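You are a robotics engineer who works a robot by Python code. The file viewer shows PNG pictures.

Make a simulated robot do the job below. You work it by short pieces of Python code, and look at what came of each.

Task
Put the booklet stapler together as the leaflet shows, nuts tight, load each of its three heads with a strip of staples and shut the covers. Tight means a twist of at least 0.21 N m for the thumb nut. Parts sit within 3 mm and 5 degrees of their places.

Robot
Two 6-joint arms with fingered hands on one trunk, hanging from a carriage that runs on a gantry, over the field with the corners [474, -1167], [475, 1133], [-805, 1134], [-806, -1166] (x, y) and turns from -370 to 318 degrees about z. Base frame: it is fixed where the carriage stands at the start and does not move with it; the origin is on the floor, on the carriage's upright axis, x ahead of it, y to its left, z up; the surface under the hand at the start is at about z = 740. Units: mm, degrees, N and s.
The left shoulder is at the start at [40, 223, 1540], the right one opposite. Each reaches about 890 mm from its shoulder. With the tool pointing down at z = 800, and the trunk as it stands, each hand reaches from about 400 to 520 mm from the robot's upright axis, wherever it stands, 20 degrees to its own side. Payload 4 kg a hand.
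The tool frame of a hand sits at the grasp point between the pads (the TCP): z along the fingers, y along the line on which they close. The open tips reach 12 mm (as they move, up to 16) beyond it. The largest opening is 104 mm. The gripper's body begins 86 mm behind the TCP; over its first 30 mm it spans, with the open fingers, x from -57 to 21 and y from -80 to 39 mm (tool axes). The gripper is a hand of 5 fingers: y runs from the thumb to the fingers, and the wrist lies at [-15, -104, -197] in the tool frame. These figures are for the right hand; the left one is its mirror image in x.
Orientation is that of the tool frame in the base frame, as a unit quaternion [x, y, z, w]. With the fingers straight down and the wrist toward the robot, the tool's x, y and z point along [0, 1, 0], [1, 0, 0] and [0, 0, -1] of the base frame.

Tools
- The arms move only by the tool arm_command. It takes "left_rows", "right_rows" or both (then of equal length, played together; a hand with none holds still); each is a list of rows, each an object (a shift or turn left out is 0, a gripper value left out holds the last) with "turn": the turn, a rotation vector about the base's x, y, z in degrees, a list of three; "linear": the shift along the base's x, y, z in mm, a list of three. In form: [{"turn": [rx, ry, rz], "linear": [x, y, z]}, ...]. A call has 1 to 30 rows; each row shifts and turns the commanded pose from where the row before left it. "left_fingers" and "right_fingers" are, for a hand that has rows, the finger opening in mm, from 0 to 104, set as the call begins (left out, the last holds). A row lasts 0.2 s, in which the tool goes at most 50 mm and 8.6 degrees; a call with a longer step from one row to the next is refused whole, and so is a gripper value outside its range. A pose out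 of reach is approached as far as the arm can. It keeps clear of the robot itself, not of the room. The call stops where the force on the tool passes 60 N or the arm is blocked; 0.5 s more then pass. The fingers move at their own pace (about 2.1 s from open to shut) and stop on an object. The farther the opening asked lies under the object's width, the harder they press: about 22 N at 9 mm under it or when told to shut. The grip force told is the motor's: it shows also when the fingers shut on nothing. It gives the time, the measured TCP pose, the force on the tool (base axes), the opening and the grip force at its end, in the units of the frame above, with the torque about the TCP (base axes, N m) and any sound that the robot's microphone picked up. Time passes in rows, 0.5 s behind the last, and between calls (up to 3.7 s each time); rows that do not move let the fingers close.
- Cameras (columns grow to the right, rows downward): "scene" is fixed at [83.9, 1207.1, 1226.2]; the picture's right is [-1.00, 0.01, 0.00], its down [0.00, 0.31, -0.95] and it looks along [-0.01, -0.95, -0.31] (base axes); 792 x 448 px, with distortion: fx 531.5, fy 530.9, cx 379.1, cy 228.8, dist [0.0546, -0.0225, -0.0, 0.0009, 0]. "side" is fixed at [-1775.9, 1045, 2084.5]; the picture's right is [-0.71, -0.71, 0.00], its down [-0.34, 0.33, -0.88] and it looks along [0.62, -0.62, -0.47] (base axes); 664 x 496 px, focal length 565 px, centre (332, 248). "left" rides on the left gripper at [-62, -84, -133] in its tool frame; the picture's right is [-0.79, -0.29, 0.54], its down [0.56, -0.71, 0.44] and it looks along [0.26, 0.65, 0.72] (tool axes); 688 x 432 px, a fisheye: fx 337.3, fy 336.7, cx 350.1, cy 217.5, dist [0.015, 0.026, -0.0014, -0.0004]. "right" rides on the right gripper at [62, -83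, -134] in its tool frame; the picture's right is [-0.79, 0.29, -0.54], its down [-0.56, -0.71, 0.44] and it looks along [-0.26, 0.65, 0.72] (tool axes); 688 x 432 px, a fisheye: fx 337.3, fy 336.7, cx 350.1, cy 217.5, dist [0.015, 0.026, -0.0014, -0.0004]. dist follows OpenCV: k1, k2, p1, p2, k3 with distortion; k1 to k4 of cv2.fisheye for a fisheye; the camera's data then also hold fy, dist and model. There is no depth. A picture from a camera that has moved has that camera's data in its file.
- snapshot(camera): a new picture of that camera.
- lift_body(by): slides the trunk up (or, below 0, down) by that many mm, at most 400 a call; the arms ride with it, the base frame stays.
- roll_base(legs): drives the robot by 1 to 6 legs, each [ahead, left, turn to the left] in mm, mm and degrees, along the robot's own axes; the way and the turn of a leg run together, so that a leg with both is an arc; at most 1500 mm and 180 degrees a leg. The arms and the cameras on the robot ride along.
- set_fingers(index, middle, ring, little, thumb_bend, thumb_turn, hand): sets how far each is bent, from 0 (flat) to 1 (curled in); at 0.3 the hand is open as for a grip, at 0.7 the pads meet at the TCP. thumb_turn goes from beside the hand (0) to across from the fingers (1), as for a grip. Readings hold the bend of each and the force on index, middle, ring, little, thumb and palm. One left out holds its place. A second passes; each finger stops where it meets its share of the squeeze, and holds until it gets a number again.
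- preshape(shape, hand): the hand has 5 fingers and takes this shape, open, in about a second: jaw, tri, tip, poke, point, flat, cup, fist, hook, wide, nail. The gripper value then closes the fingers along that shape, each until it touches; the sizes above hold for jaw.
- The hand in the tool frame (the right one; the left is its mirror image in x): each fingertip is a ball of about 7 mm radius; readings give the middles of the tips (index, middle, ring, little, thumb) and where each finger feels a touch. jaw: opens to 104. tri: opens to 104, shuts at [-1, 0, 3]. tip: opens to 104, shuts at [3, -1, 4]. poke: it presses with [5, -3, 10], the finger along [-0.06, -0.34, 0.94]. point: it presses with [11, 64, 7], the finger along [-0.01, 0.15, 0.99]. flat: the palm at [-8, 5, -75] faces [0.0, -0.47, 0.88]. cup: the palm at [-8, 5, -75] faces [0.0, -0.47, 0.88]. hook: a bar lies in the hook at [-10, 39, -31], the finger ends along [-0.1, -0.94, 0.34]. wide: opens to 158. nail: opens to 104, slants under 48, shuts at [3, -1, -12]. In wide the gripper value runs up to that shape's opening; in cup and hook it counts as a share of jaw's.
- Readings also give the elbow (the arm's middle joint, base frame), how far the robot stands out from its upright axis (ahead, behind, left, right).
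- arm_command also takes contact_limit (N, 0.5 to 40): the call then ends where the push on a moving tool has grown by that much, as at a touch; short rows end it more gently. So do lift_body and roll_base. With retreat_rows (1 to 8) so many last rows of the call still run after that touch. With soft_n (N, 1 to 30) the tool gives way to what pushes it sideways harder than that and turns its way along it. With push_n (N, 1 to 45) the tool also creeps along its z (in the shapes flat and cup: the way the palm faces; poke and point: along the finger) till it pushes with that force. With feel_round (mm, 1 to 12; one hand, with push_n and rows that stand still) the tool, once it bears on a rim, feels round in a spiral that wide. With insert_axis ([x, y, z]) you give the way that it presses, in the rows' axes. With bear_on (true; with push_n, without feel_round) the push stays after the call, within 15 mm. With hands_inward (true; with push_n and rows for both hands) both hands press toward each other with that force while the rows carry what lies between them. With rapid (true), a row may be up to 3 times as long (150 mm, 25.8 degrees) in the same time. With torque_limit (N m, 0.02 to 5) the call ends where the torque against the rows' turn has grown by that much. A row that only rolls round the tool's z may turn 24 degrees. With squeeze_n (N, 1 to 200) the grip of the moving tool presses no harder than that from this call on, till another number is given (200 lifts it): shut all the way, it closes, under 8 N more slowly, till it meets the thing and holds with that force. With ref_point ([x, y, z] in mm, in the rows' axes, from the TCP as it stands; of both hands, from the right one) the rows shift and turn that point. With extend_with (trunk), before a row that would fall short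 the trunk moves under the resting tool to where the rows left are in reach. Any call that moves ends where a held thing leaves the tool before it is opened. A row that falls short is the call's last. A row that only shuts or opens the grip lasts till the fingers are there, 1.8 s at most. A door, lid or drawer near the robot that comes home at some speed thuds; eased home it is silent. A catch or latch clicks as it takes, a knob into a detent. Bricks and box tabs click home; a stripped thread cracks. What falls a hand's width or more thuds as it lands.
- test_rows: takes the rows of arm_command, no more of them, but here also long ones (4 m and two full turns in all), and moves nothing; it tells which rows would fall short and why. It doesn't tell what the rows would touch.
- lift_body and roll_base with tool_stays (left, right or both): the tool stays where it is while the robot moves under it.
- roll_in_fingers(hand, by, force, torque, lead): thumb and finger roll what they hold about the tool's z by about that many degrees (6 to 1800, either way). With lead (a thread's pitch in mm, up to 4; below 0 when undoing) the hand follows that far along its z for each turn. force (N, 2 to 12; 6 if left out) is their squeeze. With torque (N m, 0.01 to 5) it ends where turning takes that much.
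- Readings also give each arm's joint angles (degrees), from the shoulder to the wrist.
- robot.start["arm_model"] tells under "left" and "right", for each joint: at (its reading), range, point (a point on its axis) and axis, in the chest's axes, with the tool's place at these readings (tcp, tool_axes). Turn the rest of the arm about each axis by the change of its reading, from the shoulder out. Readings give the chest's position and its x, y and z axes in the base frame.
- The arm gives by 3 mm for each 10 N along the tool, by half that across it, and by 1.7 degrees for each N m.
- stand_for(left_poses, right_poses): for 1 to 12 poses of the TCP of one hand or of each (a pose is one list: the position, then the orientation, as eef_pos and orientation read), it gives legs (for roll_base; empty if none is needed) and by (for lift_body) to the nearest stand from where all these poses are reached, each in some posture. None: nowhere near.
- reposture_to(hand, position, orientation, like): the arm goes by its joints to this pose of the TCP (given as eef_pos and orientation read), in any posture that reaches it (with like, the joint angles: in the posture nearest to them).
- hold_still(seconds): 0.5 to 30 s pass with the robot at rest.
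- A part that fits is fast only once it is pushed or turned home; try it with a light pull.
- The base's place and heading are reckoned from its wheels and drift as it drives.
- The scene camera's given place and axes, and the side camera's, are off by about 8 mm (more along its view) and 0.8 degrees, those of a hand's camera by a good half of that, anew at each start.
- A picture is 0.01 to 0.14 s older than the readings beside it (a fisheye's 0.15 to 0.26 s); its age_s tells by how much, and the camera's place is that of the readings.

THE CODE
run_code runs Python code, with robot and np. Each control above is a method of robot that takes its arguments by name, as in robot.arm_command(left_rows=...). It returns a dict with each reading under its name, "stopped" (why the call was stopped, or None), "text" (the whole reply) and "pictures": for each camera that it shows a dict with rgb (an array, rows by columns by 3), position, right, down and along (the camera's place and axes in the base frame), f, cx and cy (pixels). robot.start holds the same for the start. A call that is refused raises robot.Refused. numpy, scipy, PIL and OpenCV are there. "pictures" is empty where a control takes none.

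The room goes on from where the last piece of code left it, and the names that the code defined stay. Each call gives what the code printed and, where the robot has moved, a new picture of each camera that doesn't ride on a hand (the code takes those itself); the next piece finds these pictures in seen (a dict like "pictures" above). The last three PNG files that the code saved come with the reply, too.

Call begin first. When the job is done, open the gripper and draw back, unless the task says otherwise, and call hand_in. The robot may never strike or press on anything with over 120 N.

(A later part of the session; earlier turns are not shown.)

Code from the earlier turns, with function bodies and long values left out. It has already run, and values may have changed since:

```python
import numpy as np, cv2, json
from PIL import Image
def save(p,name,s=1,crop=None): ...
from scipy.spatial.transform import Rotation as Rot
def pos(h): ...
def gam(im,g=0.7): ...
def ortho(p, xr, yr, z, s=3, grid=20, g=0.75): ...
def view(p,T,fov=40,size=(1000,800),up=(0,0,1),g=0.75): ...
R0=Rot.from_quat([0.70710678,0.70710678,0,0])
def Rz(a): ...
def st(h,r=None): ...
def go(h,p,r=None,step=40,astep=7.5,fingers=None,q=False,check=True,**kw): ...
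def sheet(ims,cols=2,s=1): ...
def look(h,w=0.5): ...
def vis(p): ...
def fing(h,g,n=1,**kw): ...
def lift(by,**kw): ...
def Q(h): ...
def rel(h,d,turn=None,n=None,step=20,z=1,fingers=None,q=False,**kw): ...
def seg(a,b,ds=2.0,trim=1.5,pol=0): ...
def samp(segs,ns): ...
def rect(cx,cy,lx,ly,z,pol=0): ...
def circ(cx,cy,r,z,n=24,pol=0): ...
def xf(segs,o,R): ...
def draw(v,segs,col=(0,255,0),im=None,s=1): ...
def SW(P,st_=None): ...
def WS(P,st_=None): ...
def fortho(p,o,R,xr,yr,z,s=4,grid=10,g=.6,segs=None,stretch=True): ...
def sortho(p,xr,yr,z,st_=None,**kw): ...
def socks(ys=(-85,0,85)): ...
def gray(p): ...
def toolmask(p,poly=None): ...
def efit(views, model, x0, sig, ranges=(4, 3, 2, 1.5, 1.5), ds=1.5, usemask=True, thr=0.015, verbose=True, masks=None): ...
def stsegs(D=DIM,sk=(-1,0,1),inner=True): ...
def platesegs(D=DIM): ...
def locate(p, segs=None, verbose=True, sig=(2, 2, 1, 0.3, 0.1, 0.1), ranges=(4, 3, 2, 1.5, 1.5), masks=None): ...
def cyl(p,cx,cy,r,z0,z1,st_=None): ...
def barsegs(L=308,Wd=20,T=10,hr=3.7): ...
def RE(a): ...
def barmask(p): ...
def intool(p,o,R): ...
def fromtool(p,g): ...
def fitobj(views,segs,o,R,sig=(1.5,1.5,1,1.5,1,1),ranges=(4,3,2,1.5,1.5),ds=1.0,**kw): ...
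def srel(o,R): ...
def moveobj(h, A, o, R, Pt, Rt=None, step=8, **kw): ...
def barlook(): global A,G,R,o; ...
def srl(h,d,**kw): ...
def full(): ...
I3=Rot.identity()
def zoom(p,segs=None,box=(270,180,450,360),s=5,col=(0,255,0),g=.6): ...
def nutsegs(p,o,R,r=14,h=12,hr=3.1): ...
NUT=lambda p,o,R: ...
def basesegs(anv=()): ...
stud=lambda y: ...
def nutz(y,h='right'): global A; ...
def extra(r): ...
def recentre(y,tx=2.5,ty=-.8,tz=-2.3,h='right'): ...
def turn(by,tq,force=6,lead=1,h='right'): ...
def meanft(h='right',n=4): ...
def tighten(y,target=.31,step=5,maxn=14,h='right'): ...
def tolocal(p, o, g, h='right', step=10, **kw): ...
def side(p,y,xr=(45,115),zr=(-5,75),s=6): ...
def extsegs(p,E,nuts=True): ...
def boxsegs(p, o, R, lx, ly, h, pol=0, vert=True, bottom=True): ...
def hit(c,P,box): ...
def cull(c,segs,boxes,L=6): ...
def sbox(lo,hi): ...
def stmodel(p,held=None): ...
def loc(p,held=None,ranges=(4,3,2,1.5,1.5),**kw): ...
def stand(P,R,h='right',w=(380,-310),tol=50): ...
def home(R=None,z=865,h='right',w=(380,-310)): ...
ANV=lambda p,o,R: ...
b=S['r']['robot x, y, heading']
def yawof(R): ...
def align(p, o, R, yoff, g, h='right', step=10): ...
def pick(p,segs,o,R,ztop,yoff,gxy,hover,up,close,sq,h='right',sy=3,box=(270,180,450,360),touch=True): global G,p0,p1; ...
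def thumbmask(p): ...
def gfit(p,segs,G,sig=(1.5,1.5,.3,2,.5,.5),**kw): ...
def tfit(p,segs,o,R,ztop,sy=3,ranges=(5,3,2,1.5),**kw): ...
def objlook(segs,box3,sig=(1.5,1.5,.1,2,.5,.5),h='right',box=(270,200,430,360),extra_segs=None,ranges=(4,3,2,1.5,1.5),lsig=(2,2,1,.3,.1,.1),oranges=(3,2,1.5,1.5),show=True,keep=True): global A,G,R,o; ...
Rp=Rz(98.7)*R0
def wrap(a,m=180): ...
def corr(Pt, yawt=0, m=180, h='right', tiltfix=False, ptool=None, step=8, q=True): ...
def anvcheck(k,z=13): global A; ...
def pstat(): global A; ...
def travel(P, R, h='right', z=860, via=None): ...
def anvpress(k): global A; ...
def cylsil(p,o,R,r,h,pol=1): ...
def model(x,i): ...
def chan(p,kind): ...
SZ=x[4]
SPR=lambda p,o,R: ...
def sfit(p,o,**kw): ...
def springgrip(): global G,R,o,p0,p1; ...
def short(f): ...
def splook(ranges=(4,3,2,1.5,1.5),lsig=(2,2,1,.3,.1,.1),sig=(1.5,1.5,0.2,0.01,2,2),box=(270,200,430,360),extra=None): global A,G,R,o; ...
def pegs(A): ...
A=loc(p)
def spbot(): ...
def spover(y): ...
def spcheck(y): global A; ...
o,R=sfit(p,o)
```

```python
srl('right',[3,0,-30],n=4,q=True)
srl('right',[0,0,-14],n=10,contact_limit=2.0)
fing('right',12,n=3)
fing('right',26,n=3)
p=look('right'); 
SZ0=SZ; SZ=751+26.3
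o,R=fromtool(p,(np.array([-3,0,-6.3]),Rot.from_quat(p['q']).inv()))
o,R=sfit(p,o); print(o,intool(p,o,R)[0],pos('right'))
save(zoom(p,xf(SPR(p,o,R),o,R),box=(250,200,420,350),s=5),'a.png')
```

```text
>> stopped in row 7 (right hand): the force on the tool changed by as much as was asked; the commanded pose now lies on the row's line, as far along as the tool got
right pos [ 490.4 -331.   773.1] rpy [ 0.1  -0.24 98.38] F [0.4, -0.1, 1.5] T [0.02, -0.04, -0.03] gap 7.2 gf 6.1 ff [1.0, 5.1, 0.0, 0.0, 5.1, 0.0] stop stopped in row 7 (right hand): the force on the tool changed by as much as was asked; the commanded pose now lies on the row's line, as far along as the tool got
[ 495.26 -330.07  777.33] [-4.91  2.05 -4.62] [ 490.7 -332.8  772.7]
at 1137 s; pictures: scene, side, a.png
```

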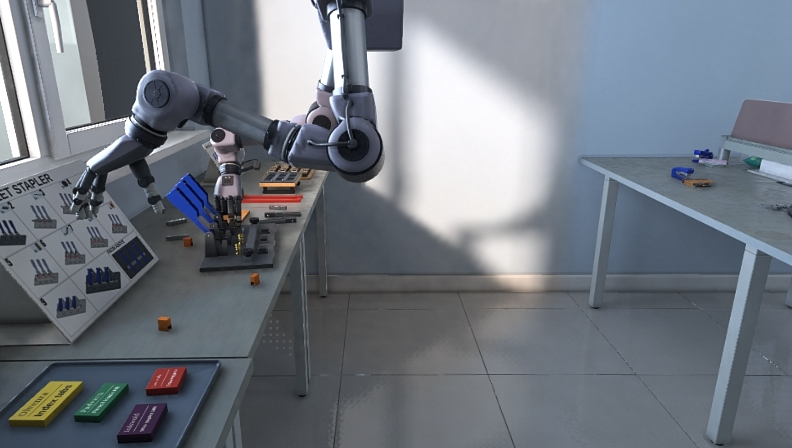

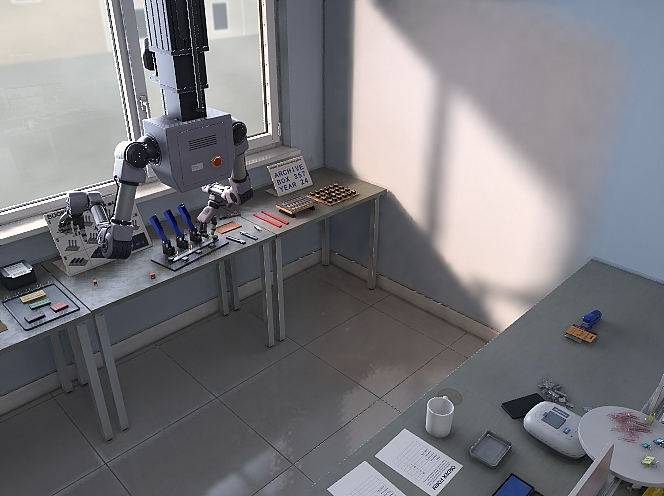

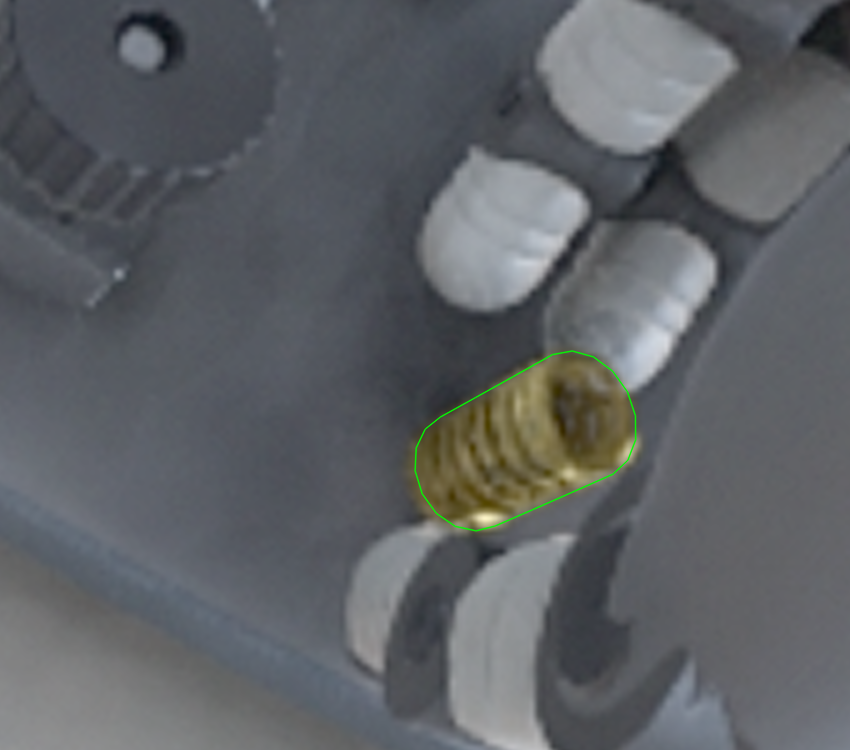

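```python
for i in range(3):
    tolocal(p,o,[0.2,0.8,-3.8],q=True,step=4)
    p=look('right'); o,R=sfit(p,o); g=intool(p,o,R)[0]; print(g)
    if abs(g[0]-0.2)<0.8 and abs(g[1]-0.8)<1.2: break
a=zoom(p,xf(SPR(p,o,R),o,R),box=(290,220,420,350),s=4)
fing('right',0,n=5,squeeze_n=6); st('right')
p0=look('right'); o,R=sfit(p0,o); G=intool(p0,o,R); print(G[0],p0['tips'])
b=zoom(p0,xf(SPR(p0,o,R),o,R),box=(290,220,420,350),s=4)
save(np.hstack([a,b]),'b.png')
```

```text
[ 0.18  1.77 -3.5 ]
right pos [ 495.3 -328.1  772.5] rpy [ 0.    0.   98.49] F [-0.5, -0.5, -0.6] T [-0.01, -0.02, -0.02] gap 5.5 gf 6.1 ff [4.3, 2.4, 0.0, 0.0, 5.6, 0.0] stop None
[-0.13 -0.15 -4.81] [[6.4, 8.4, 4.0], [-10.0, 5.9, 4.5], [-26.6, -5.5, -64.5], [-43.1, -7.7, -70.2], [-0.1, -12.5, 2.6]]
at 1141 s; pictures: scene, side, b.png
```

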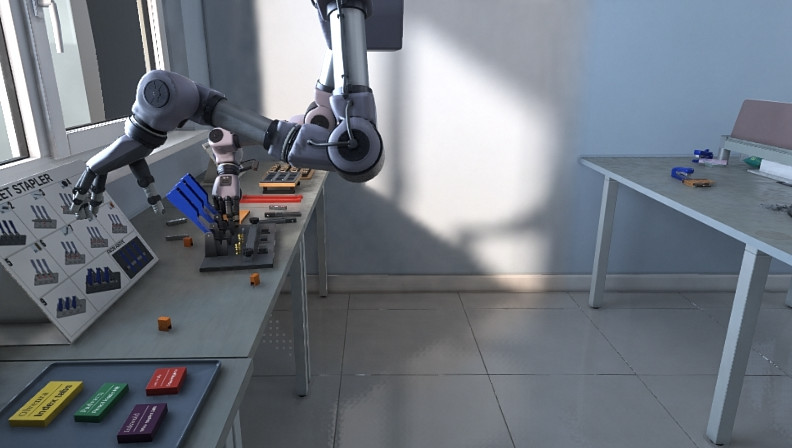

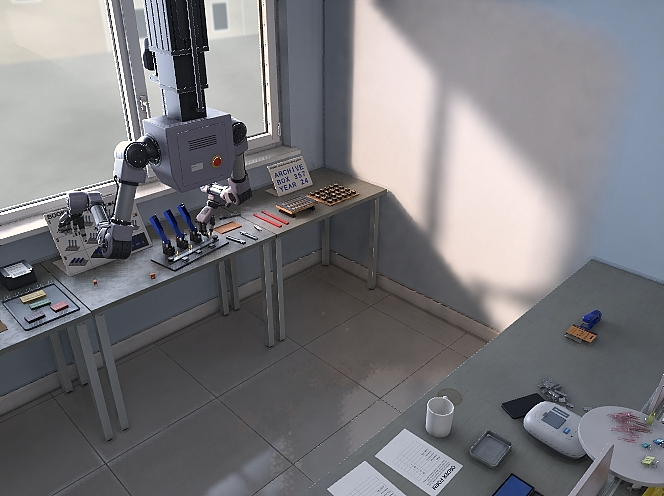

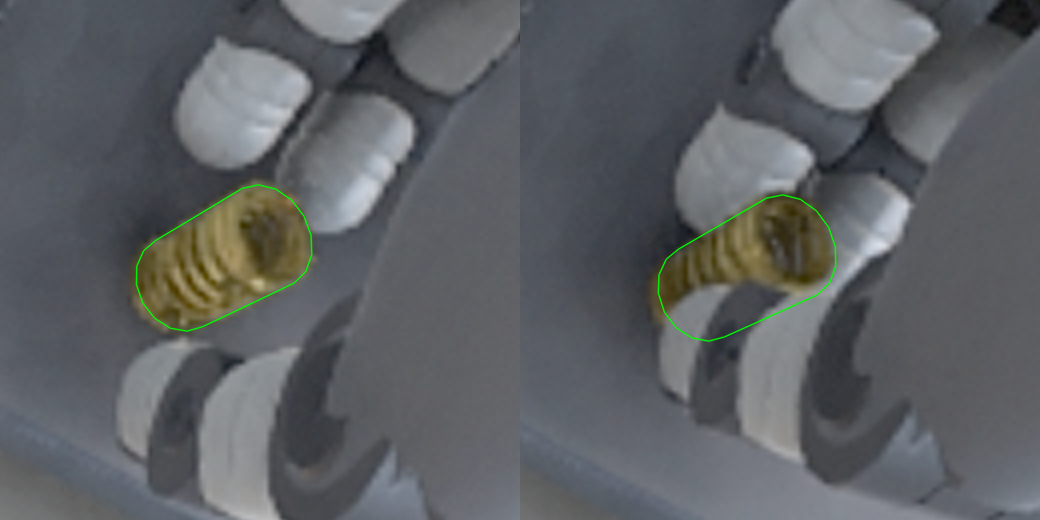

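```python
SZ=SZ0
srl('right',[0,0,38],n=5,q=True)
LS=(2,2,.5,.2,.1,.1)
splook(sig=(1.5,1.5,.2,.01,3,3),lsig=LS,extra=pegs)
b=spbot(); srl('right',[27.5-b[0],-85-b[1],0],step=12,q=True)
srl('right',[0,0,47-WS(o)[2]],n=4,q=True)
for i in range(4):
    splook(sig=(1.5,1.5,.2,.01,3,3),lsig=LS,extra=pegs); b=spbot(); print('  bot',b)
    d=np.array([27.5-b[0],-85-b[1],0])
    if np.linalg.norm(d)<0.8: break
    srl('right',d,q=True)
```

```text
top [  56.23 -145.7    65.14] bottom [  55.65 -148.58   39.31] in tool [ 0.21  0.1  -4.85] corr [-0.75 -0.43 -0.49  0.03] F [0.08, 0.54, -0.38]
top [ 28.44 -82.55  47.57] bottom [ 28.49 -83.35  21.58] in tool [-0.16  0.2  -4.81] corr [-0.97 -0.59 -0.16  0.08] F [0.16, 0.28, -0.09]
  bot [ 28.48 -83.23  25.58]
top [ 27.77 -83.25  45.53] bottom [ 26.28 -86.23  19.74] in tool [-0.51  0.13 -4.85] corr [-0.47 -1.33  1.13 -0.09] F [0.22, -0.18, -0.18]
  bot [ 26.51 -85.77  23.71]
top [ 29.11 -82.33  45.48] bottom [ 27.57 -85.42  19.71] in tool [-0.4   0.1  -4.86] corr [-1.15 -1.39  0.79 -0.1 ] F [0.43, 0.14, -0.59]
  bot [ 27.81 -84.94  23.68]
at 1149 s; pictures: scene, side, a.png
```

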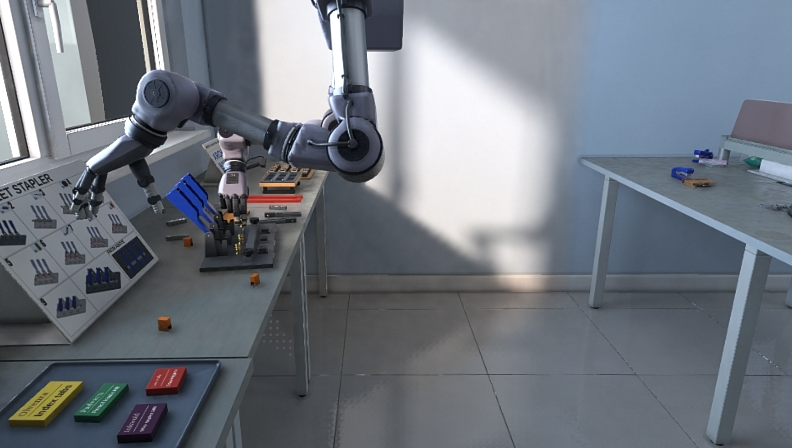

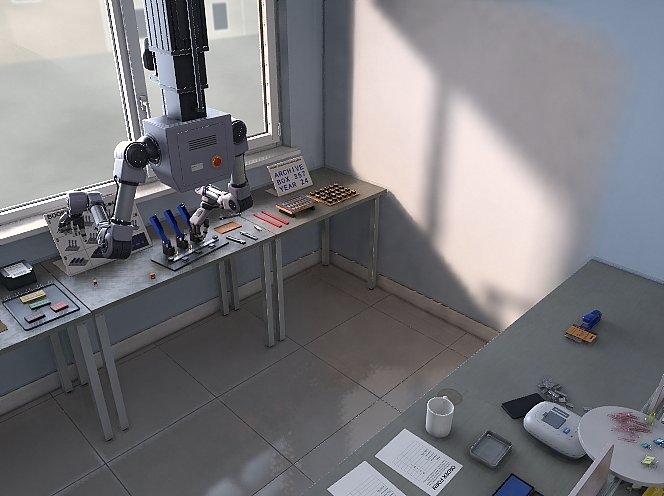

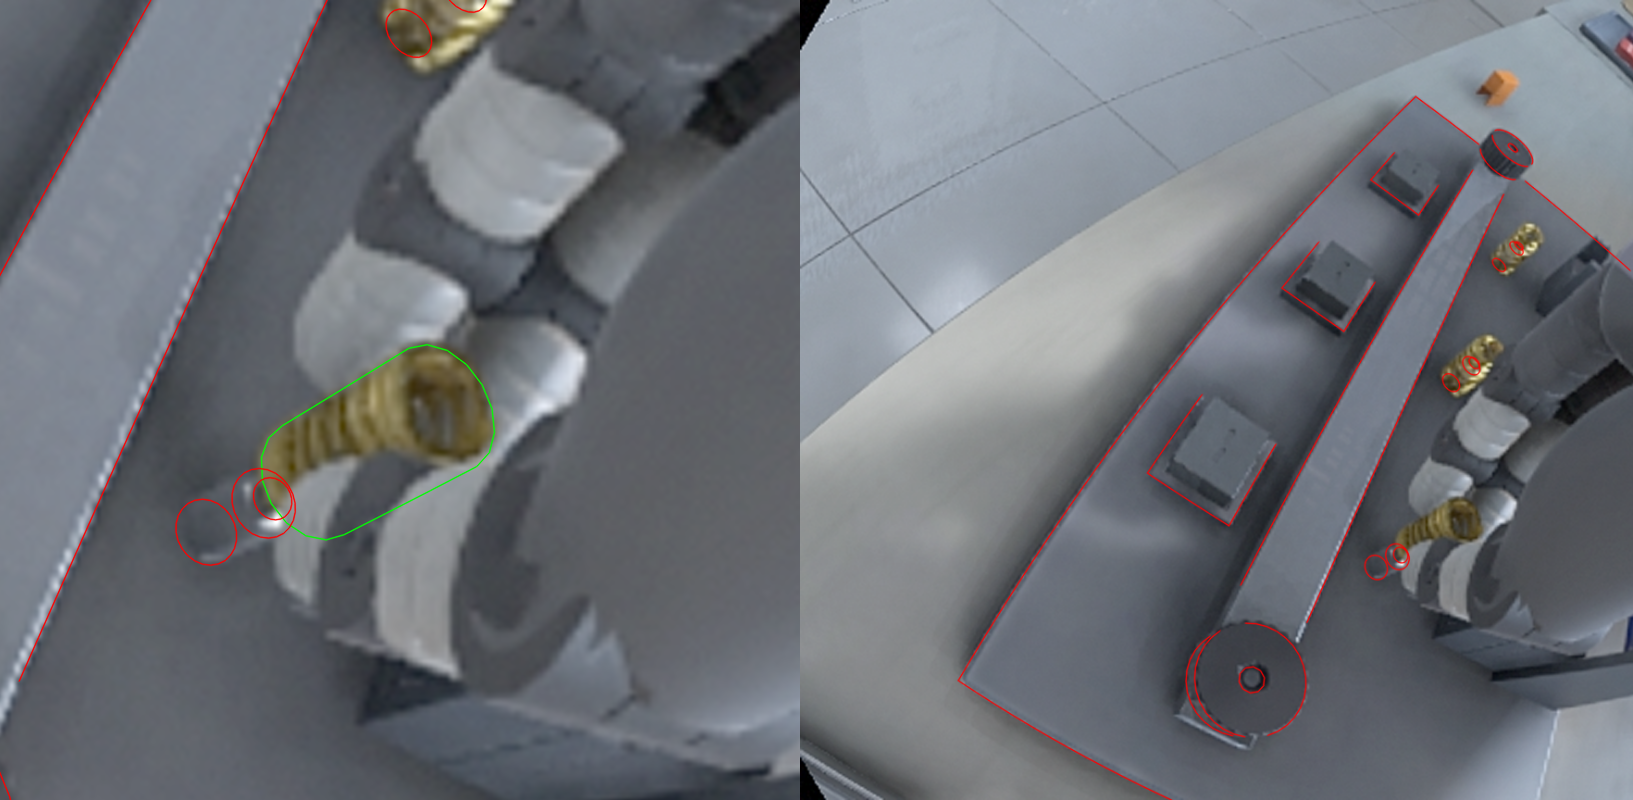

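```python
srl('right',[-0.7,-1.0,-1],n=2,q=True)
srl('right',[0,0,-9],n=8,contact_limit=2.0)
splook(sig=(1.5,1.5,.2,.01,3,3),lsig=LS,extra=pegs); print(spbot(),pos('right'))
```

```text
right pos [ 456.7 -272.6  783.3] rpy [ 0.    0.   98.49] F [0.5, -0.6, 0.1] T [0.05, 0.0, -0.03] gap 3.4 gf 4.1 ff [3.7, 1.8, 0.0, 0.0, 3.8, 0.0] stop None
top [ 28.06 -84.16  36.01] bottom [ 25.71 -87.3   10.3 ] in tool [-0.96 -0.29 -4.86] corr [-1.78 -1.52  1.17 -0.1 ] F [0.11, -0.07, 0.08]
[ 26.07 -86.82  14.26] [ 456.6 -272.5  783.3]
at 1152 s; pictures: scene, side, a.png
```

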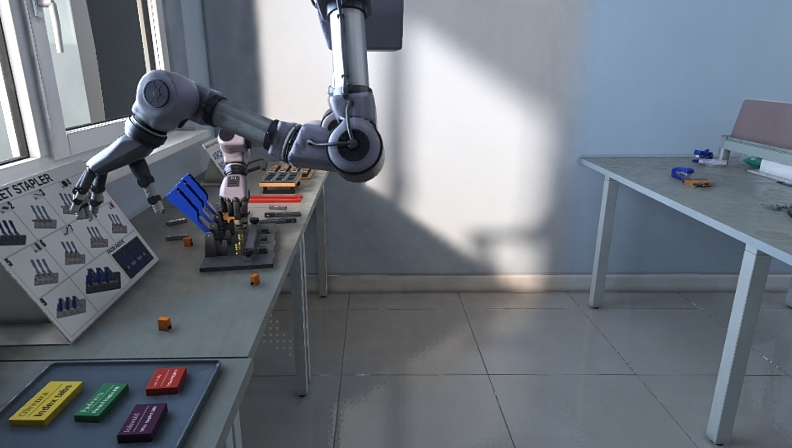

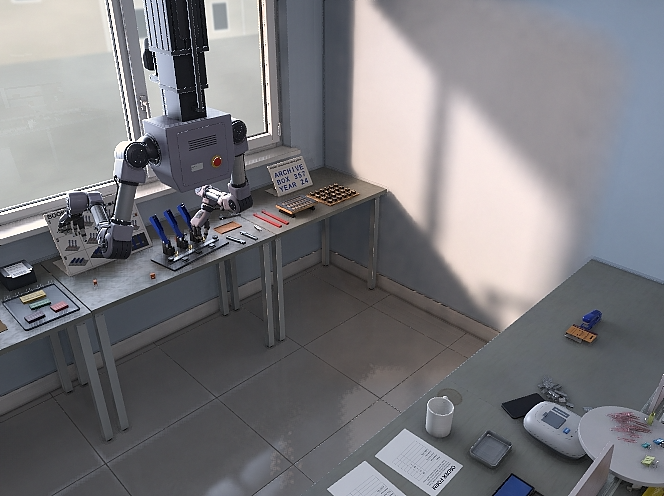

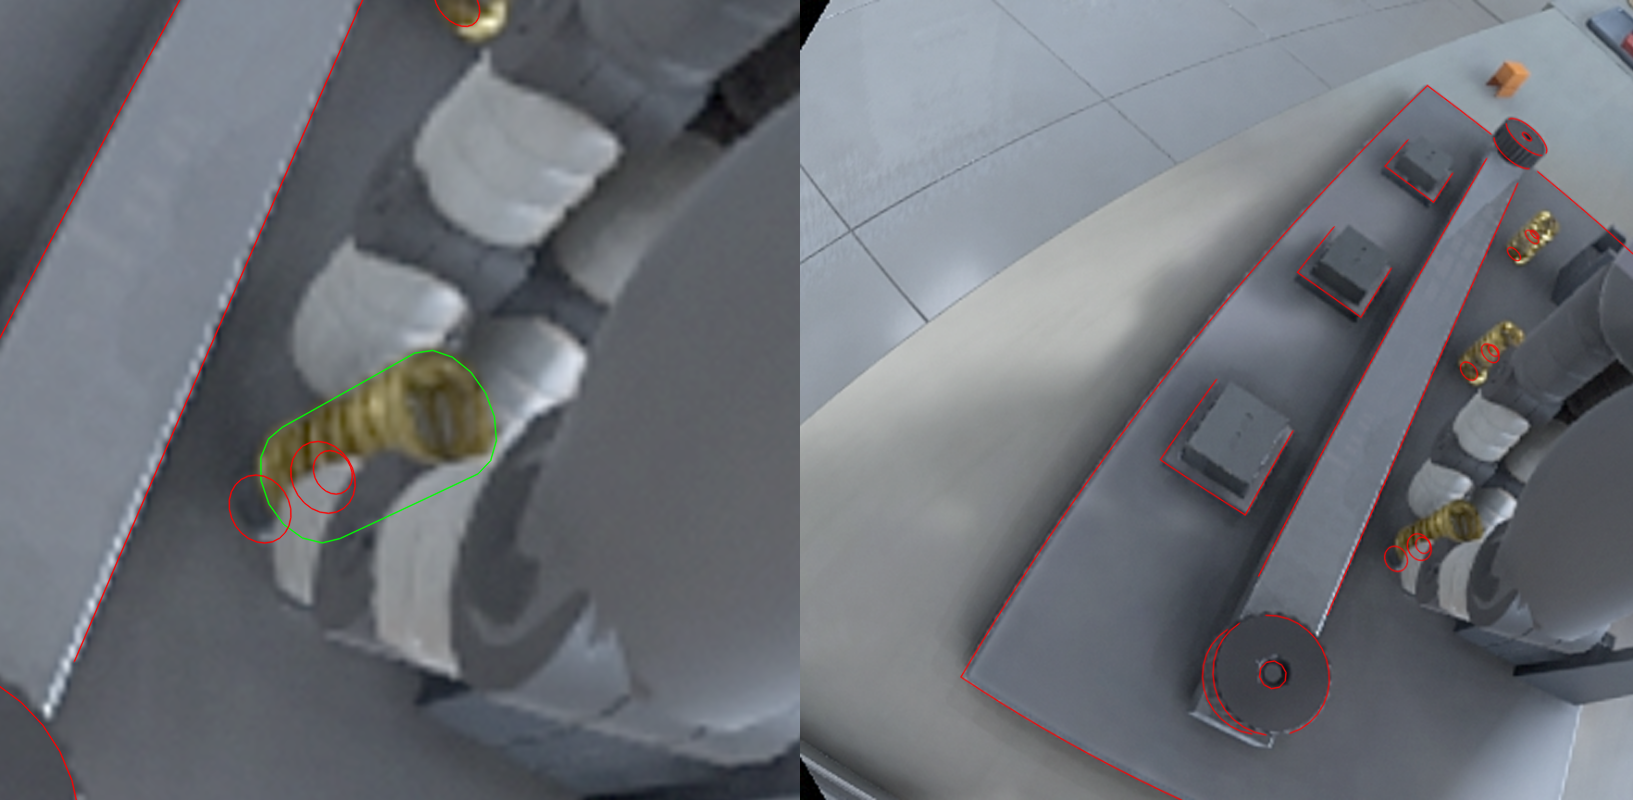

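```python
srl('right',[-0.4,-0.5,-13],n=9,contact_limit=3)
splook(sig=(1.5,1.5,.2,.01,3,3),lsig=LS,extra=pegs); print(spbot(),pos('right'))
if WS(o)[2]<28.5:
    spcheck(-85)
    rel('right',[0,0,50],n=3,q=True)
    p=look('right'); A=loc(p)
    sg=[]
    for y in (85,0,-85):
        oo=SW([27.5,y,26.3]); sg+=xf(SPR(A,oo,I3),oo,I3)
    save(zoom(A,sg,box=(200,80,440,360),s=4),'a.png')
```

```text
>> stopped in row 10 (right hand): the force on the tool changed by as much as was asked; the commanded pose now lies on the row's line, as far along as the tool got
right pos [ 456.3 -272.4  771.1] rpy [ 0.    0.   98.49] F [-0.3, -1.2, 1.6] T [0.02, -0.03, 0.01] gap 5.5 gf 4.9 ff [4.3, 2.5, 0.0, 0.0, 4.8, 0.0] stop stopped in row 10 (right hand): the force on the tool changed by as much as was asked; the commanded pose now lies on the row's line, as far along as the tool got
top [ 27.06 -84.25  26.21] bottom [ 25.85 -86.13   0.31] in tool [-0.89 -0.32 -4.84] corr [-1.07 -1.32 -1.07  0.08] F [-0.39, -0.14, 1.1]
[ 26.03 -85.84   4.29] [ 456.4 -272.5  771.3]
at 1161 s; pictures: scene, side, b.png, a.png
```

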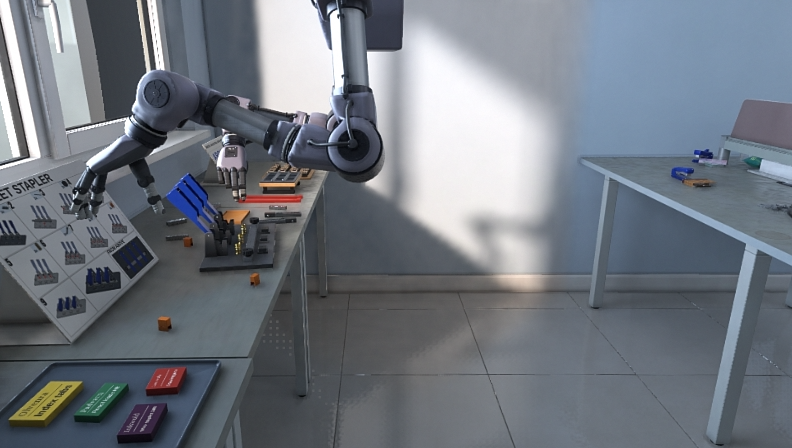

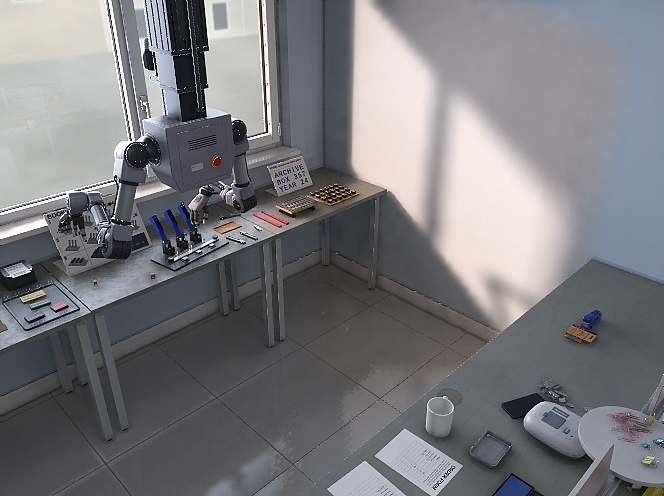

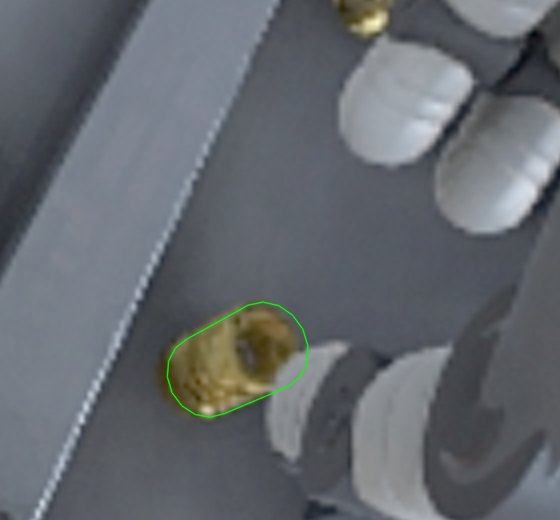

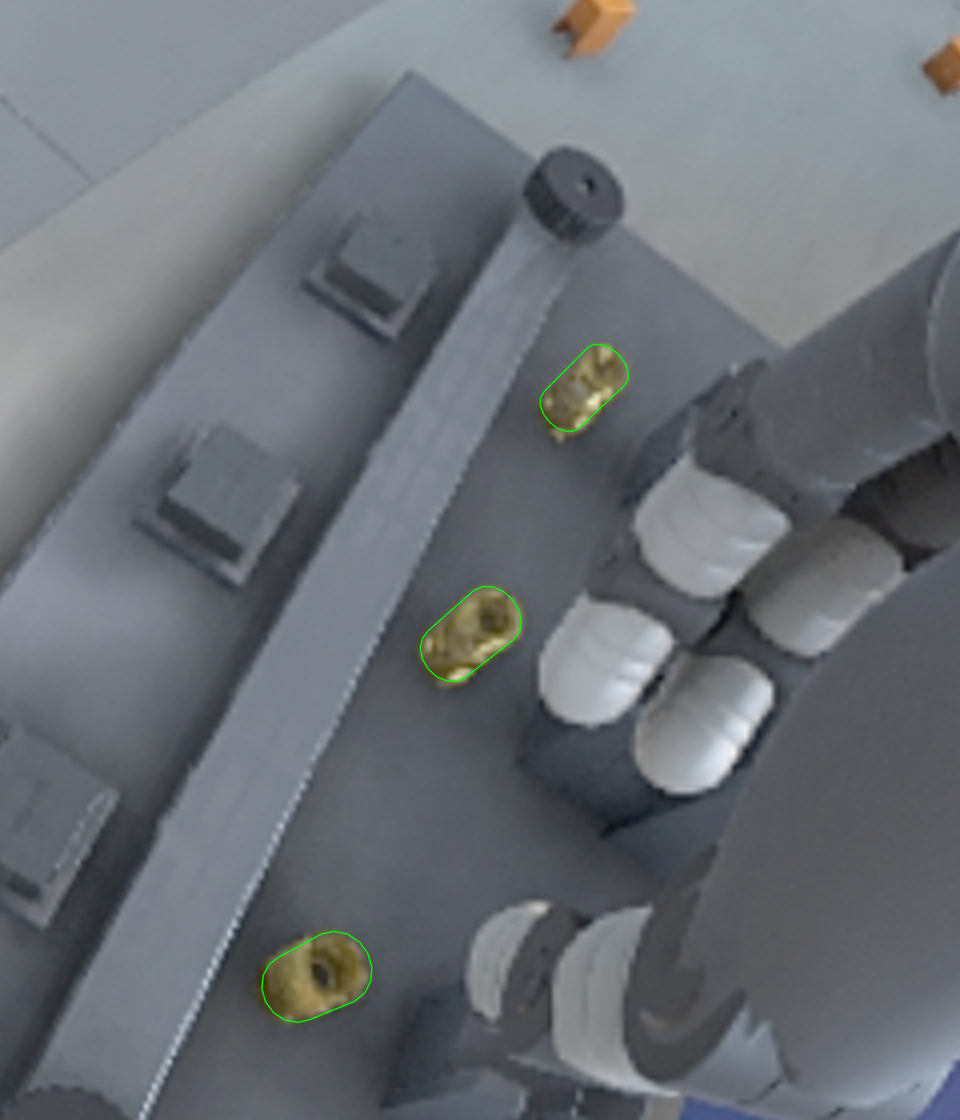

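```python
fing('right',60)
GV=[]
travel([450,-400,840],Rp)
GV.append(look('right'))
go('right',[440,-480,820],Rp,q=True); GV.append(look('right'))
go('right',[470,-540,820],Rp,q=True); GV.append(look('right'))
go('right',[420,-440,820],Rz(40)*R0,q=True); GV.append(look('right'))
save(sheet([gam(v['rgb']) for v in GV],2,1.2),'a.png')
save(sheet([ortho(v,(310,480),(-540,-380),752,s=4.5,grid=20) for v in GV],2),'b.png')
```

```text
base [106.1, -186.1, -0.3] None
right pos [ 449.7 -400.3  839.3] rpy [-0.01 -0.11 98.72] F [0.1, -0.7, 1.1] T [-0.03, 0.02, -0.03] gap 58.9 gf 0.1 ff [0.1, 0.0, 0.0, 0.0, 0.0, 0.0] stop None
at 1173 s; pictures: scene, side, a.png, b.png
```

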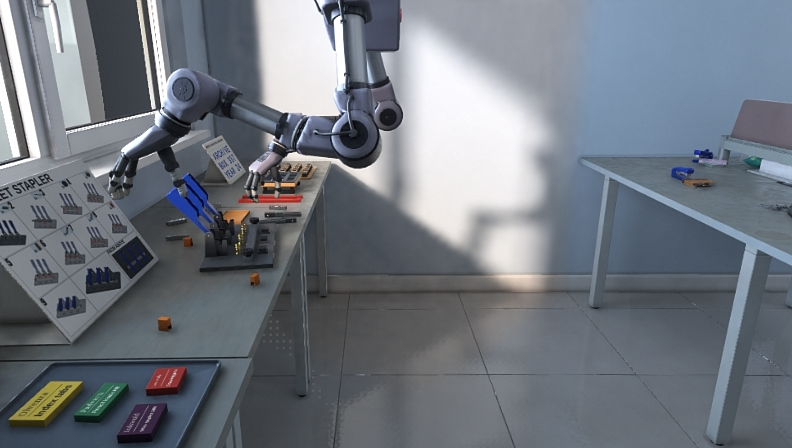

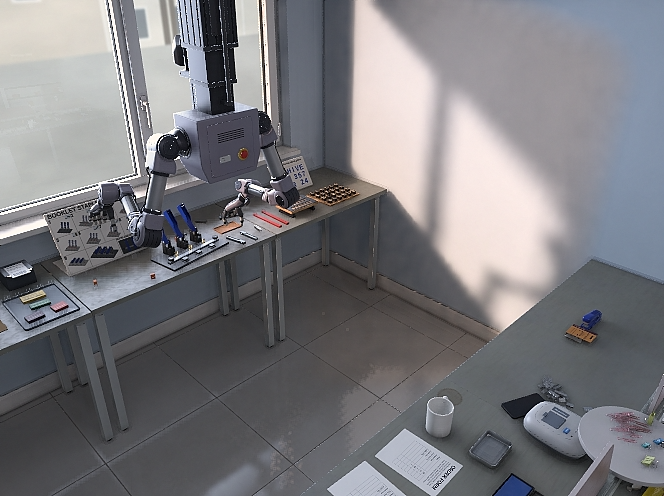

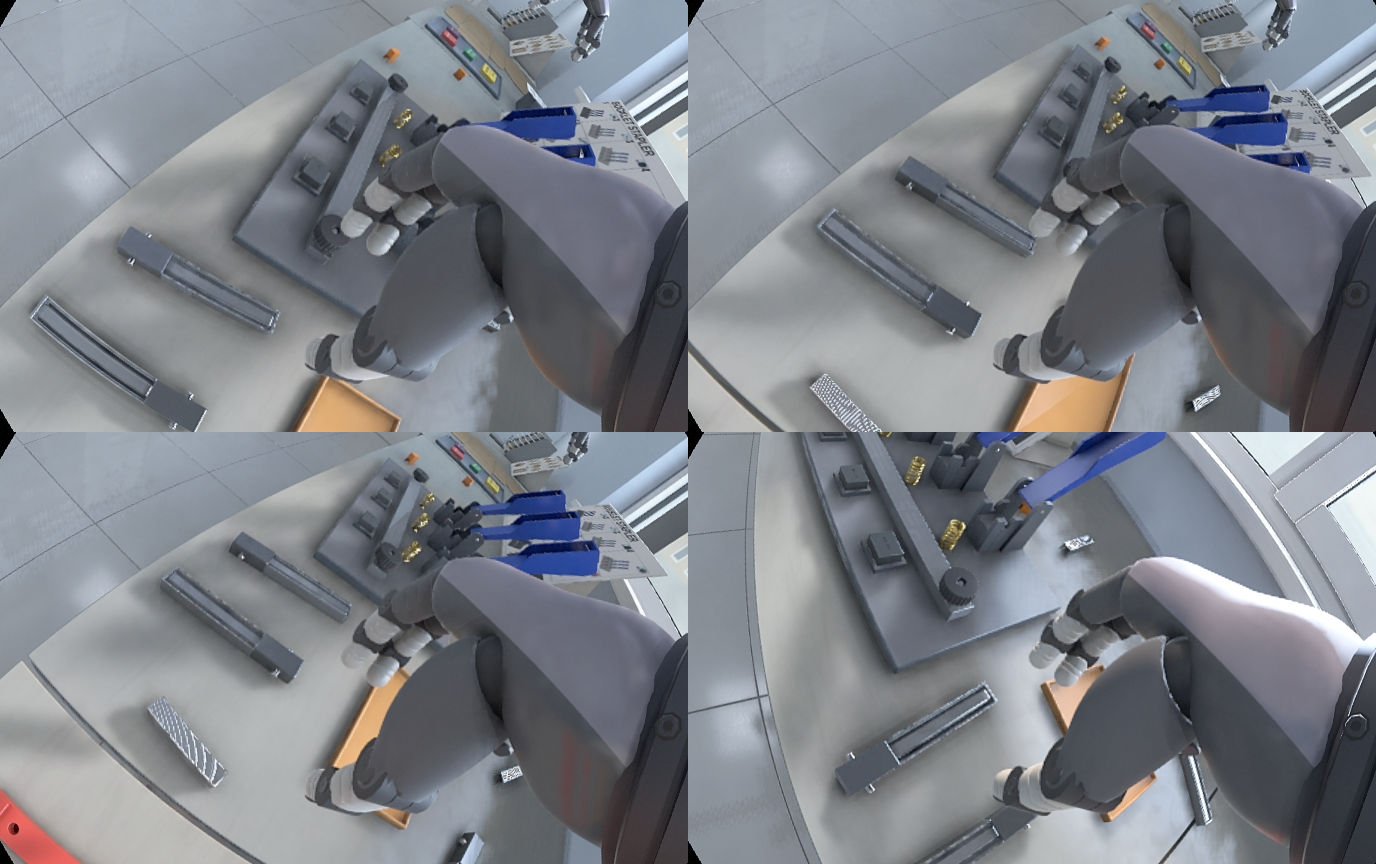

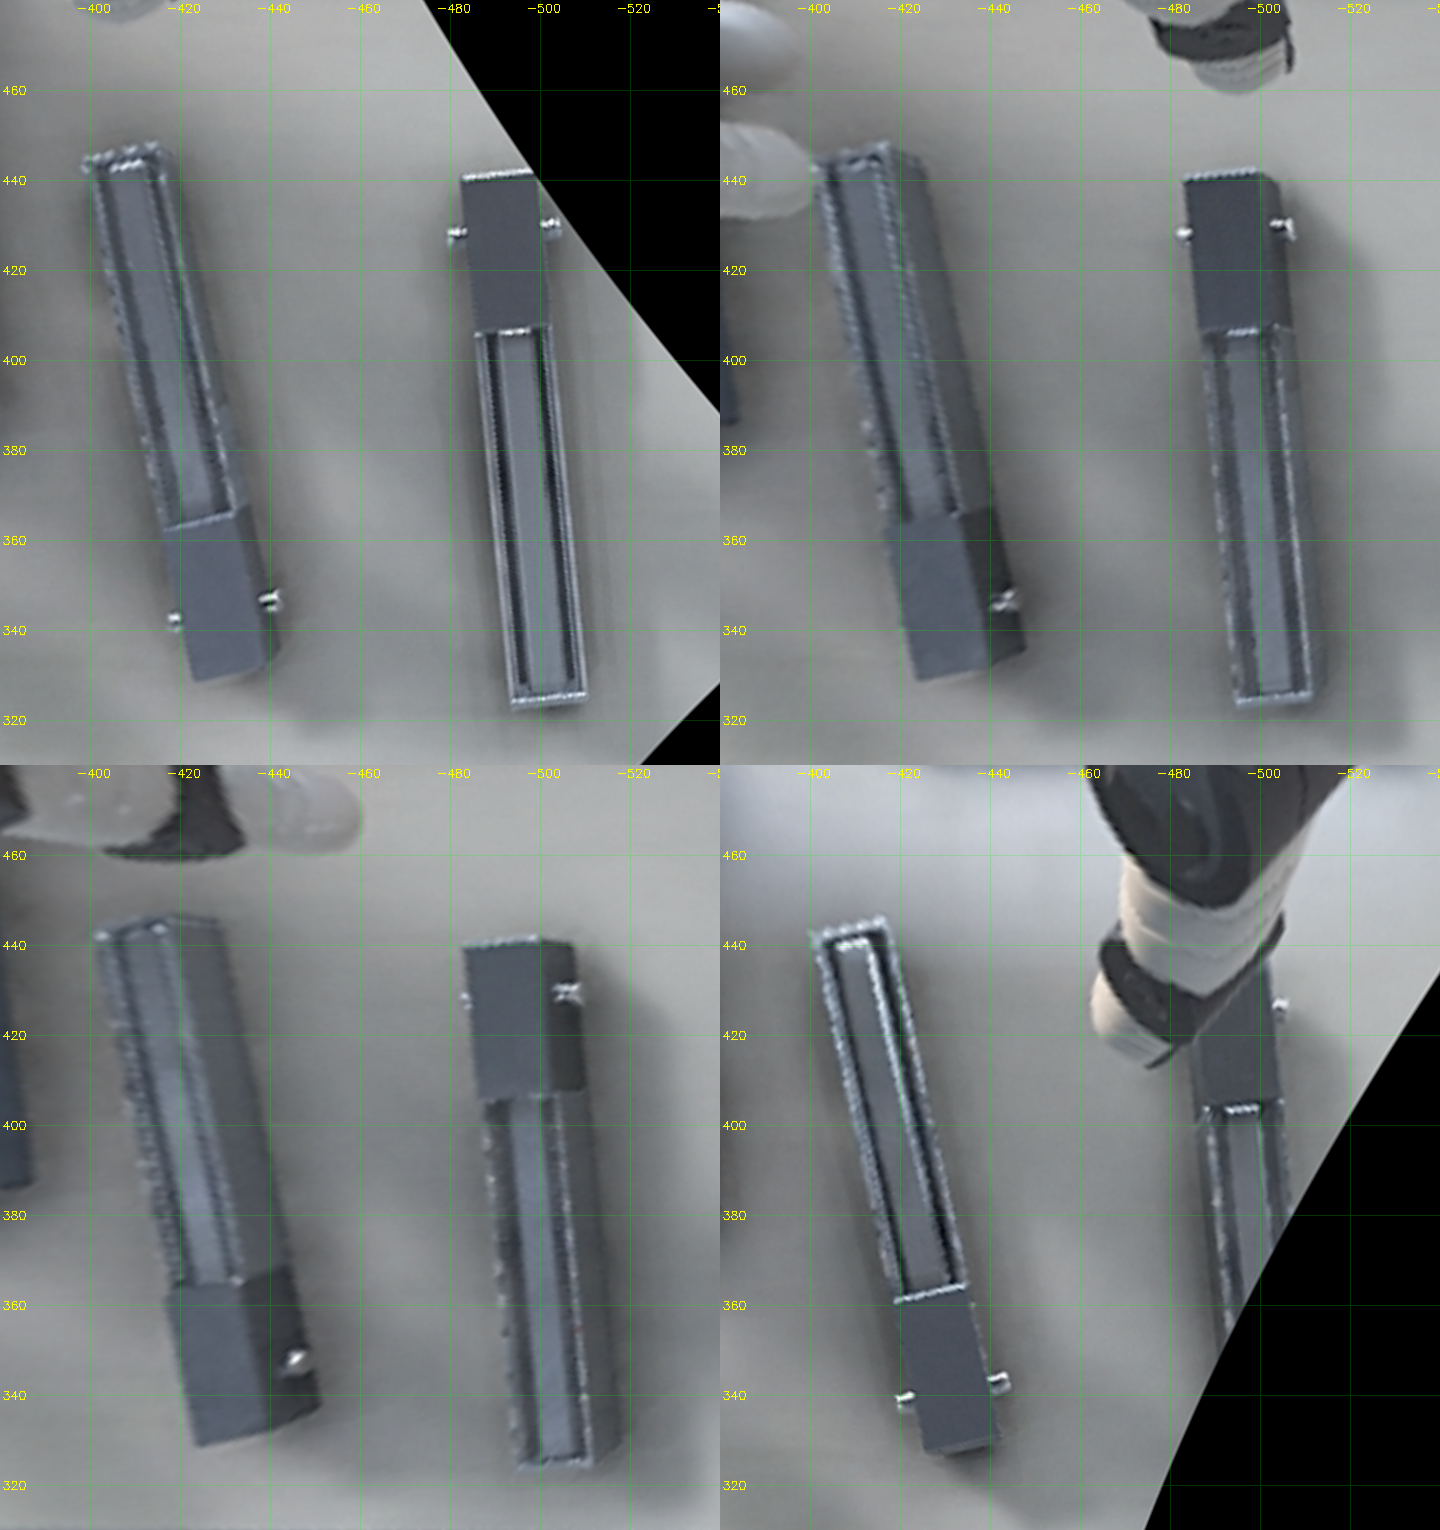

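```python
short(efit); short(boxsegs); short(tfit); short(gfit); short(pick); short(align); short(travel); short(stand)
GL=[loc(v,ranges=(6,4,3,2,1.5),sig=(3,3,1,.4,.1,.1)) for v in GV]
for v in GL: print(v['corr'])
ims=[view(GL[2],[385,-497,746],fov=34,size=(800,500)),view(GL[1],[390,-422,746],fov=34,size=(800,500)),view(GL[3],[390,-422,746],fov=38,size=(800,500)),view(GL[1],[385,-497,746],fov=38,size=(800,500))]
save(sheet(ims,2),'a.png')
```

```text
le binary_subscr G a j build_tuple binary_subscr compare_op> jp np .where G a jm build_tuple binary_subscr G a j build_tuple binary_subscr compare_op> jm j ()3 ()3 =>j; jump_backwardto L14 end_for G np .arange len j ()1 ()1 j build_tuple binary_subscr =>gm; ok gm thr compare_op> j 0 compare_op> <&> j len s ()1 1 <-> compare_op< <&> <&=> =>ok; D .append uv s j binary_subscr None None build_slice None build_tuple binary_subscr nn <*> <+> nn ok np .minimum 1 np .maximum gm 0 ()2 0.06 </> ()2 0.5 <**> build_tuple ()1 extended_arg jump_backwardto L11 end_for D NS model sig views x0 build_tuple <code object res at 0x55760683c530, file "code35", line 36> make_function set_function_attributeclosure =>res; least_squares res x sig 8 None ('x_scale', 'max_nfev', 'diff_step') ()5 =>s_; s_ .x =>x; extended_arg jump_backwardto L10 end_for np .sqrt np .diag np .linalg .inv s_ .jac .T s_ .jac <@> ()1 ()1 ()1 =>sd; verbose to_bool pop_jump_if_falseto L22 print 'efit n' D get_iter d swap build_list swap get_iter for_iterto L19 =>d; int d 2 binary_subscr .sum ()0 ()1 list_append jump_backwardto L18 end_for swap =>d; 'of' D get_iter d swap build_list swap get_iter for_iterto L21 =>d; len d 2 binary_subscr ()1 list_append jump_backwardto L20 end_for swap =>d; 'med px %.2f' np .median np .abs s_ .fun None len x ()1 unary_negative binary_slice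 ()1 ()1 0.7 <*> <%> 'x' x 'sd' sd ()9 x return_value swap swap =>_; =>b; =>a; reraise swap swap =>_; =>b; =>a; =>i; reraise swap swap =>p; reraise swap swap =>d; reraise swap swap =>d; reraise

boxsegs : R .inv ()0 .apply p 'position' binary_subscr o <-> ()1 =>c; rect 0 0 lx, ly 0 pol ()6 =>s; lx unary_negative 2 </> ly unary_negative 2 </> build_tuple lx 2 </> ly unary_negative 2 </> build_tuple lx 2 </> ly 2 </> build_tuple lx unary_negative 2 </> ly 2 </> build_tuple build_list =>C; build_list ((0, -1), (1, 0), (0, 1), (-1, 0)) list_extend =>N; build_list =>vis; range 4 ()1 get_iter for_iterto L4 =>i; C, i binary_subscr C, i 1 <+> 4 <%> binary_subscr =>b; =>a; np .dot N, i binary_subscr c None 2 binary_slice a <-> ()2 np .linalg .norm c ()1 </> 0.12 compare_op> =>v; vis .append v ()1 v to_bool pop_jump_if_trueto L2 jump_backwardto L1 bottom to_bool pop_jump_if_trueto L3 jump_backwardto L1 s .append build_list a list_extend h unary_negative list_append ()6 build_list b list_extend h unary_negative list_append ()6 0 build_tuple ()1 jump_backwardto L1 end_for vert to_bool pop_jump_if_falseto L8 range 4 ()1 get_iter for_iterto L7 =>i; vis, i binary_subscr to_bool pop_jump_if_trueto L6 vis, i 1 <-> binary_subscr to_bool pop_jump_if_trueto L6 jump_backwardto L5 s .append build_list C, i binary_subscr list_extend 0 list_append ()6 build_list C, i binary_subscr list_extend h unary_negative list_append ()6 0 build_tuple ()1 jump_backwardto L5 end_for s return_value

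tfit : fitobj p build_list segs np .r_ o None 2 binary_slice ztop build_tuple binary_subscr Rz yawof R ()1 ()1 3 3 0.3 sy 0.01 0.01 build_tuple 0.6 ranges False thumbmask p ()1 build_list ('sig', 'ds', 'ranges', 'verbose', 'masks') ()9 return_value

gfit : fromtool p, G ()2 unpack_sequence =>('o', 'R'); kw .setdefault 'ds' 0.6 ()2 fitobj p build_list segs, o R build_tuple sig thumbmask p ()1 build_list ('sig', 'masks') build_const_key_map kw dict_merge ()1 return_value

pick : segs build_tuple <code object <lambda> at 0x7f4f38454390, file "code73", line 12> make_function set_function_attributeclosure =>sg; align p, o R, yoff build_list gxy list_extend hover list_append ()5 look h ()1 =>p; tfit p segs o, R ztop, sy ()6 unpack_sequence =>('o', 'R'); intool p, o R ()3 0 binary_subscr =>g; print 'hover' o yawof R ()1 g ()4 zoom p, sg p, o R ()3 box 3 ('box', 's') ()4 =>a; save a 'a.png' ()2 np .hypot g 0 binary_subscr gxy 0 binary_subscr <-> g 1 binary_subscr gxy 1 binary_subscr <-> ()2 3.5 compare_opbool(<) pop_jump_if_trueto L1  raise_varargs align p, o R, yoff build_list gxy list_extend g 2 binary_subscr 2 <-> list_append ()5 pos h ()1 2 binary_subscr 748 <-> =>dz; rel h 0 0 dz unary_negative build_list int dz 2 </> ()1 1 <+> 0 2.5 ('n', 'z', 'contact_limit') ()5 =>r; r 'stopped' binary_subscr to_bool pop_jump_if_falseto L2 pos h ()1 2 binary_subscr 755.5 compare_opbool(<) pop_jump_if_trueto L3  raise_varargs rel h 0 0 up build_list True ('q',) ()3 fing h, close 4 sq ('n', 'squeeze_n') ()4 st h ()1 look h ()1 =>p0; tfit p0 segs o, R ztop, sy False ('usemask',) ()7 unpack_sequence =>('o', 'R'); intool p0 o, R ()3 =>G; print 'gripped' G 0 binary_subscr yawof R ()1 yoff <+> yawof Rot .from_quat p0 'q' binary_subscr ()1 R0 .inv ()0 <*> ()1 <-> p0 'tips' binary_subscr ()4 zoom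 p0 sg p0 o, R ()3 box 3 ('box', 's') ()4 =>b; rel h build_list (0, 0, 30) list_extend 5 ('n',) ()3 look h ()1 =>p1; gfit p1 segs G (1.5, 1.5, 0.3, 2, 2, 2) False ('sig', 'verbose') ()5 unpack_sequence =>('o', 'R'); intool p1 o, R ()3 =>G; print 'lifted' G 0 binary_subscr R .as_euler 'ZYX' True ('degrees',) ()2 S 'r' binary_subscr h '_finger forces' <+> binary_subscr ()4 save np .hstack a b zoom p1 sg p1 o, R ()3 box 3 ('box', 's') ()4 build_list ()1 'a.png' ()2 return_constNone

align : Rz yawof R ()1 yoff <+> ()1 R0 <*> =>('Rt', 'o'); Rt .apply g ()1 <-> p 'tcp' binary_subscr <-> =>('d', 'Rt'); Rot .from_quat p 'q' binary_subscr ()1 .inv ()0 <*> .as_rotvec True ('degrees',) ()1 =>t; rel h, d t, step True 2 ('turn', 'step', 'q', 'z') ()6 return_value

travel : pos h ()1 =>c; c 2 binary_subscr z 8 <-> compare_opbool(<) pop_jump_if_falseto L5 c 0 binary_subscr 455 compare_opbool(>) pop_jump_if_falseto L2 -330 c 1 binary_subscr swap copy compare_opbool(<) pop_jump_if_falseto L1 -20 compare_opbool(<) pop_jump_if_trueto L3 jump_forwardto L2 go h, c 0 binary_subscr c 1 binary_subscr z build_list True ('q',) ()3 jump_forwardto L4 go h, c 0 binary_subscr c 1 binary_subscr min z, c 2 binary_subscr 35 <+> ()2 build_list True ('q',) ()3 go h 440 c 1 binary_subscr z build_list True ('q',) ()3 build_tuple home R, z ()2 =>Hm; min Hm 0 binary_subscr 440 ()2 Hm 0 =>None; yawof rot h ()1 R0 .inv ()0 <*> ()1 =>y0; yawof R R0 .inv ()0 <*> ()1 =>y1; abs y1, y0 <-> ()1 100 compare_opbool(>) pop_jump_if_falseto L6 Rz y0, y1 <+> 2 </> ()1 R0 <*> =>Rm; home Rm, z ()2 =>H2; min H2 0 binary_subscr 440 ()2 H2 0 =>None; go h, H2 Rm True ('q',) ()4 go h, Hm R True ('q',) ()4 np .array S 'r' binary_subscr 'robot x, y, heading' binary_subscr ()1 =>b; np .array P float ()2 R .apply build_list (-15, -104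, -197) list_extend ()1 <+> =>('W_', 'W_'); None 2 binary_slice np .array 380 -310 build_list ()1 <-> b None 2 binary_slice <-> =>d; abs d 0 binary_subscr ()1 40 compare_opbool(>) pop_jump_if_falseto L7 d 0 binary_subscr jump_forwardto L8 0 =>dx; abs d 1 binary_subscr ()1 50 compare_opbool(>) pop_jump_if_falseto L10 Rz b 2 binary_subscr unary_negative ()1 .apply min dx 0 ()2 d 1 binary_subscr 0 build_list ()1 =>dl; roll dl 0 binary_subscr dl 1 binary_subscr b 2 binary_subscr unary_negative build_list build_list ()1 dx 0 compare_opbool(>) pop_jump_if_falseto L9 roll dx 0 0 build_list build_list ()1 jump_forwardto L11 dx to_bool pop_jump_if_falseto L11 roll dx 0 0 build_list build_list ()1 go h, P 0 binary_subscr P 1 binary_subscr max P 2 binary_subscr min z, P 2 binary_subscr 40 <+> ()2 ()2 build_list R True ('q',) ()4 go h, P R ()3 return_constNone

stand : np .array P float ()2 R .apply build_list (-15, -104, -197) list_extend ()1 <+> =>W_; np .array S 'r' binary_subscr 'robot x, y, heading' binary_subscr ()1 =>b; W_ None 2 binary_slice np .array w ()1 <-> b None 2 binary_slice <-> =>d; np .abs d ()1 .max ()0 tol compare_opbool(>) pop_jump_if_falseto L1 Rz b 2 binary_subscr unary_negative ()1 .apply d 0 binary_subscr d 1 binary_subscr 0 build_list ()1 =>dl; roll dl 0 binary_subscr dl 1 binary_subscr b 2 binary_subscr unary_negative build_list build_list ()1 return_constNone return_constNone

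[-0.09 -0.77  0.28 -0.04 -0.   -0.08]
[ 0.5   0.36 -1.88  0.01 -0.03  0.11]
[ 0.14  0.02 -1.2   0.05  0.05 -0.04]
[-1.26 -2.69 -0.13 -0.14 -0.01 -0.11]
at 1173 s; pictures: a.png
```

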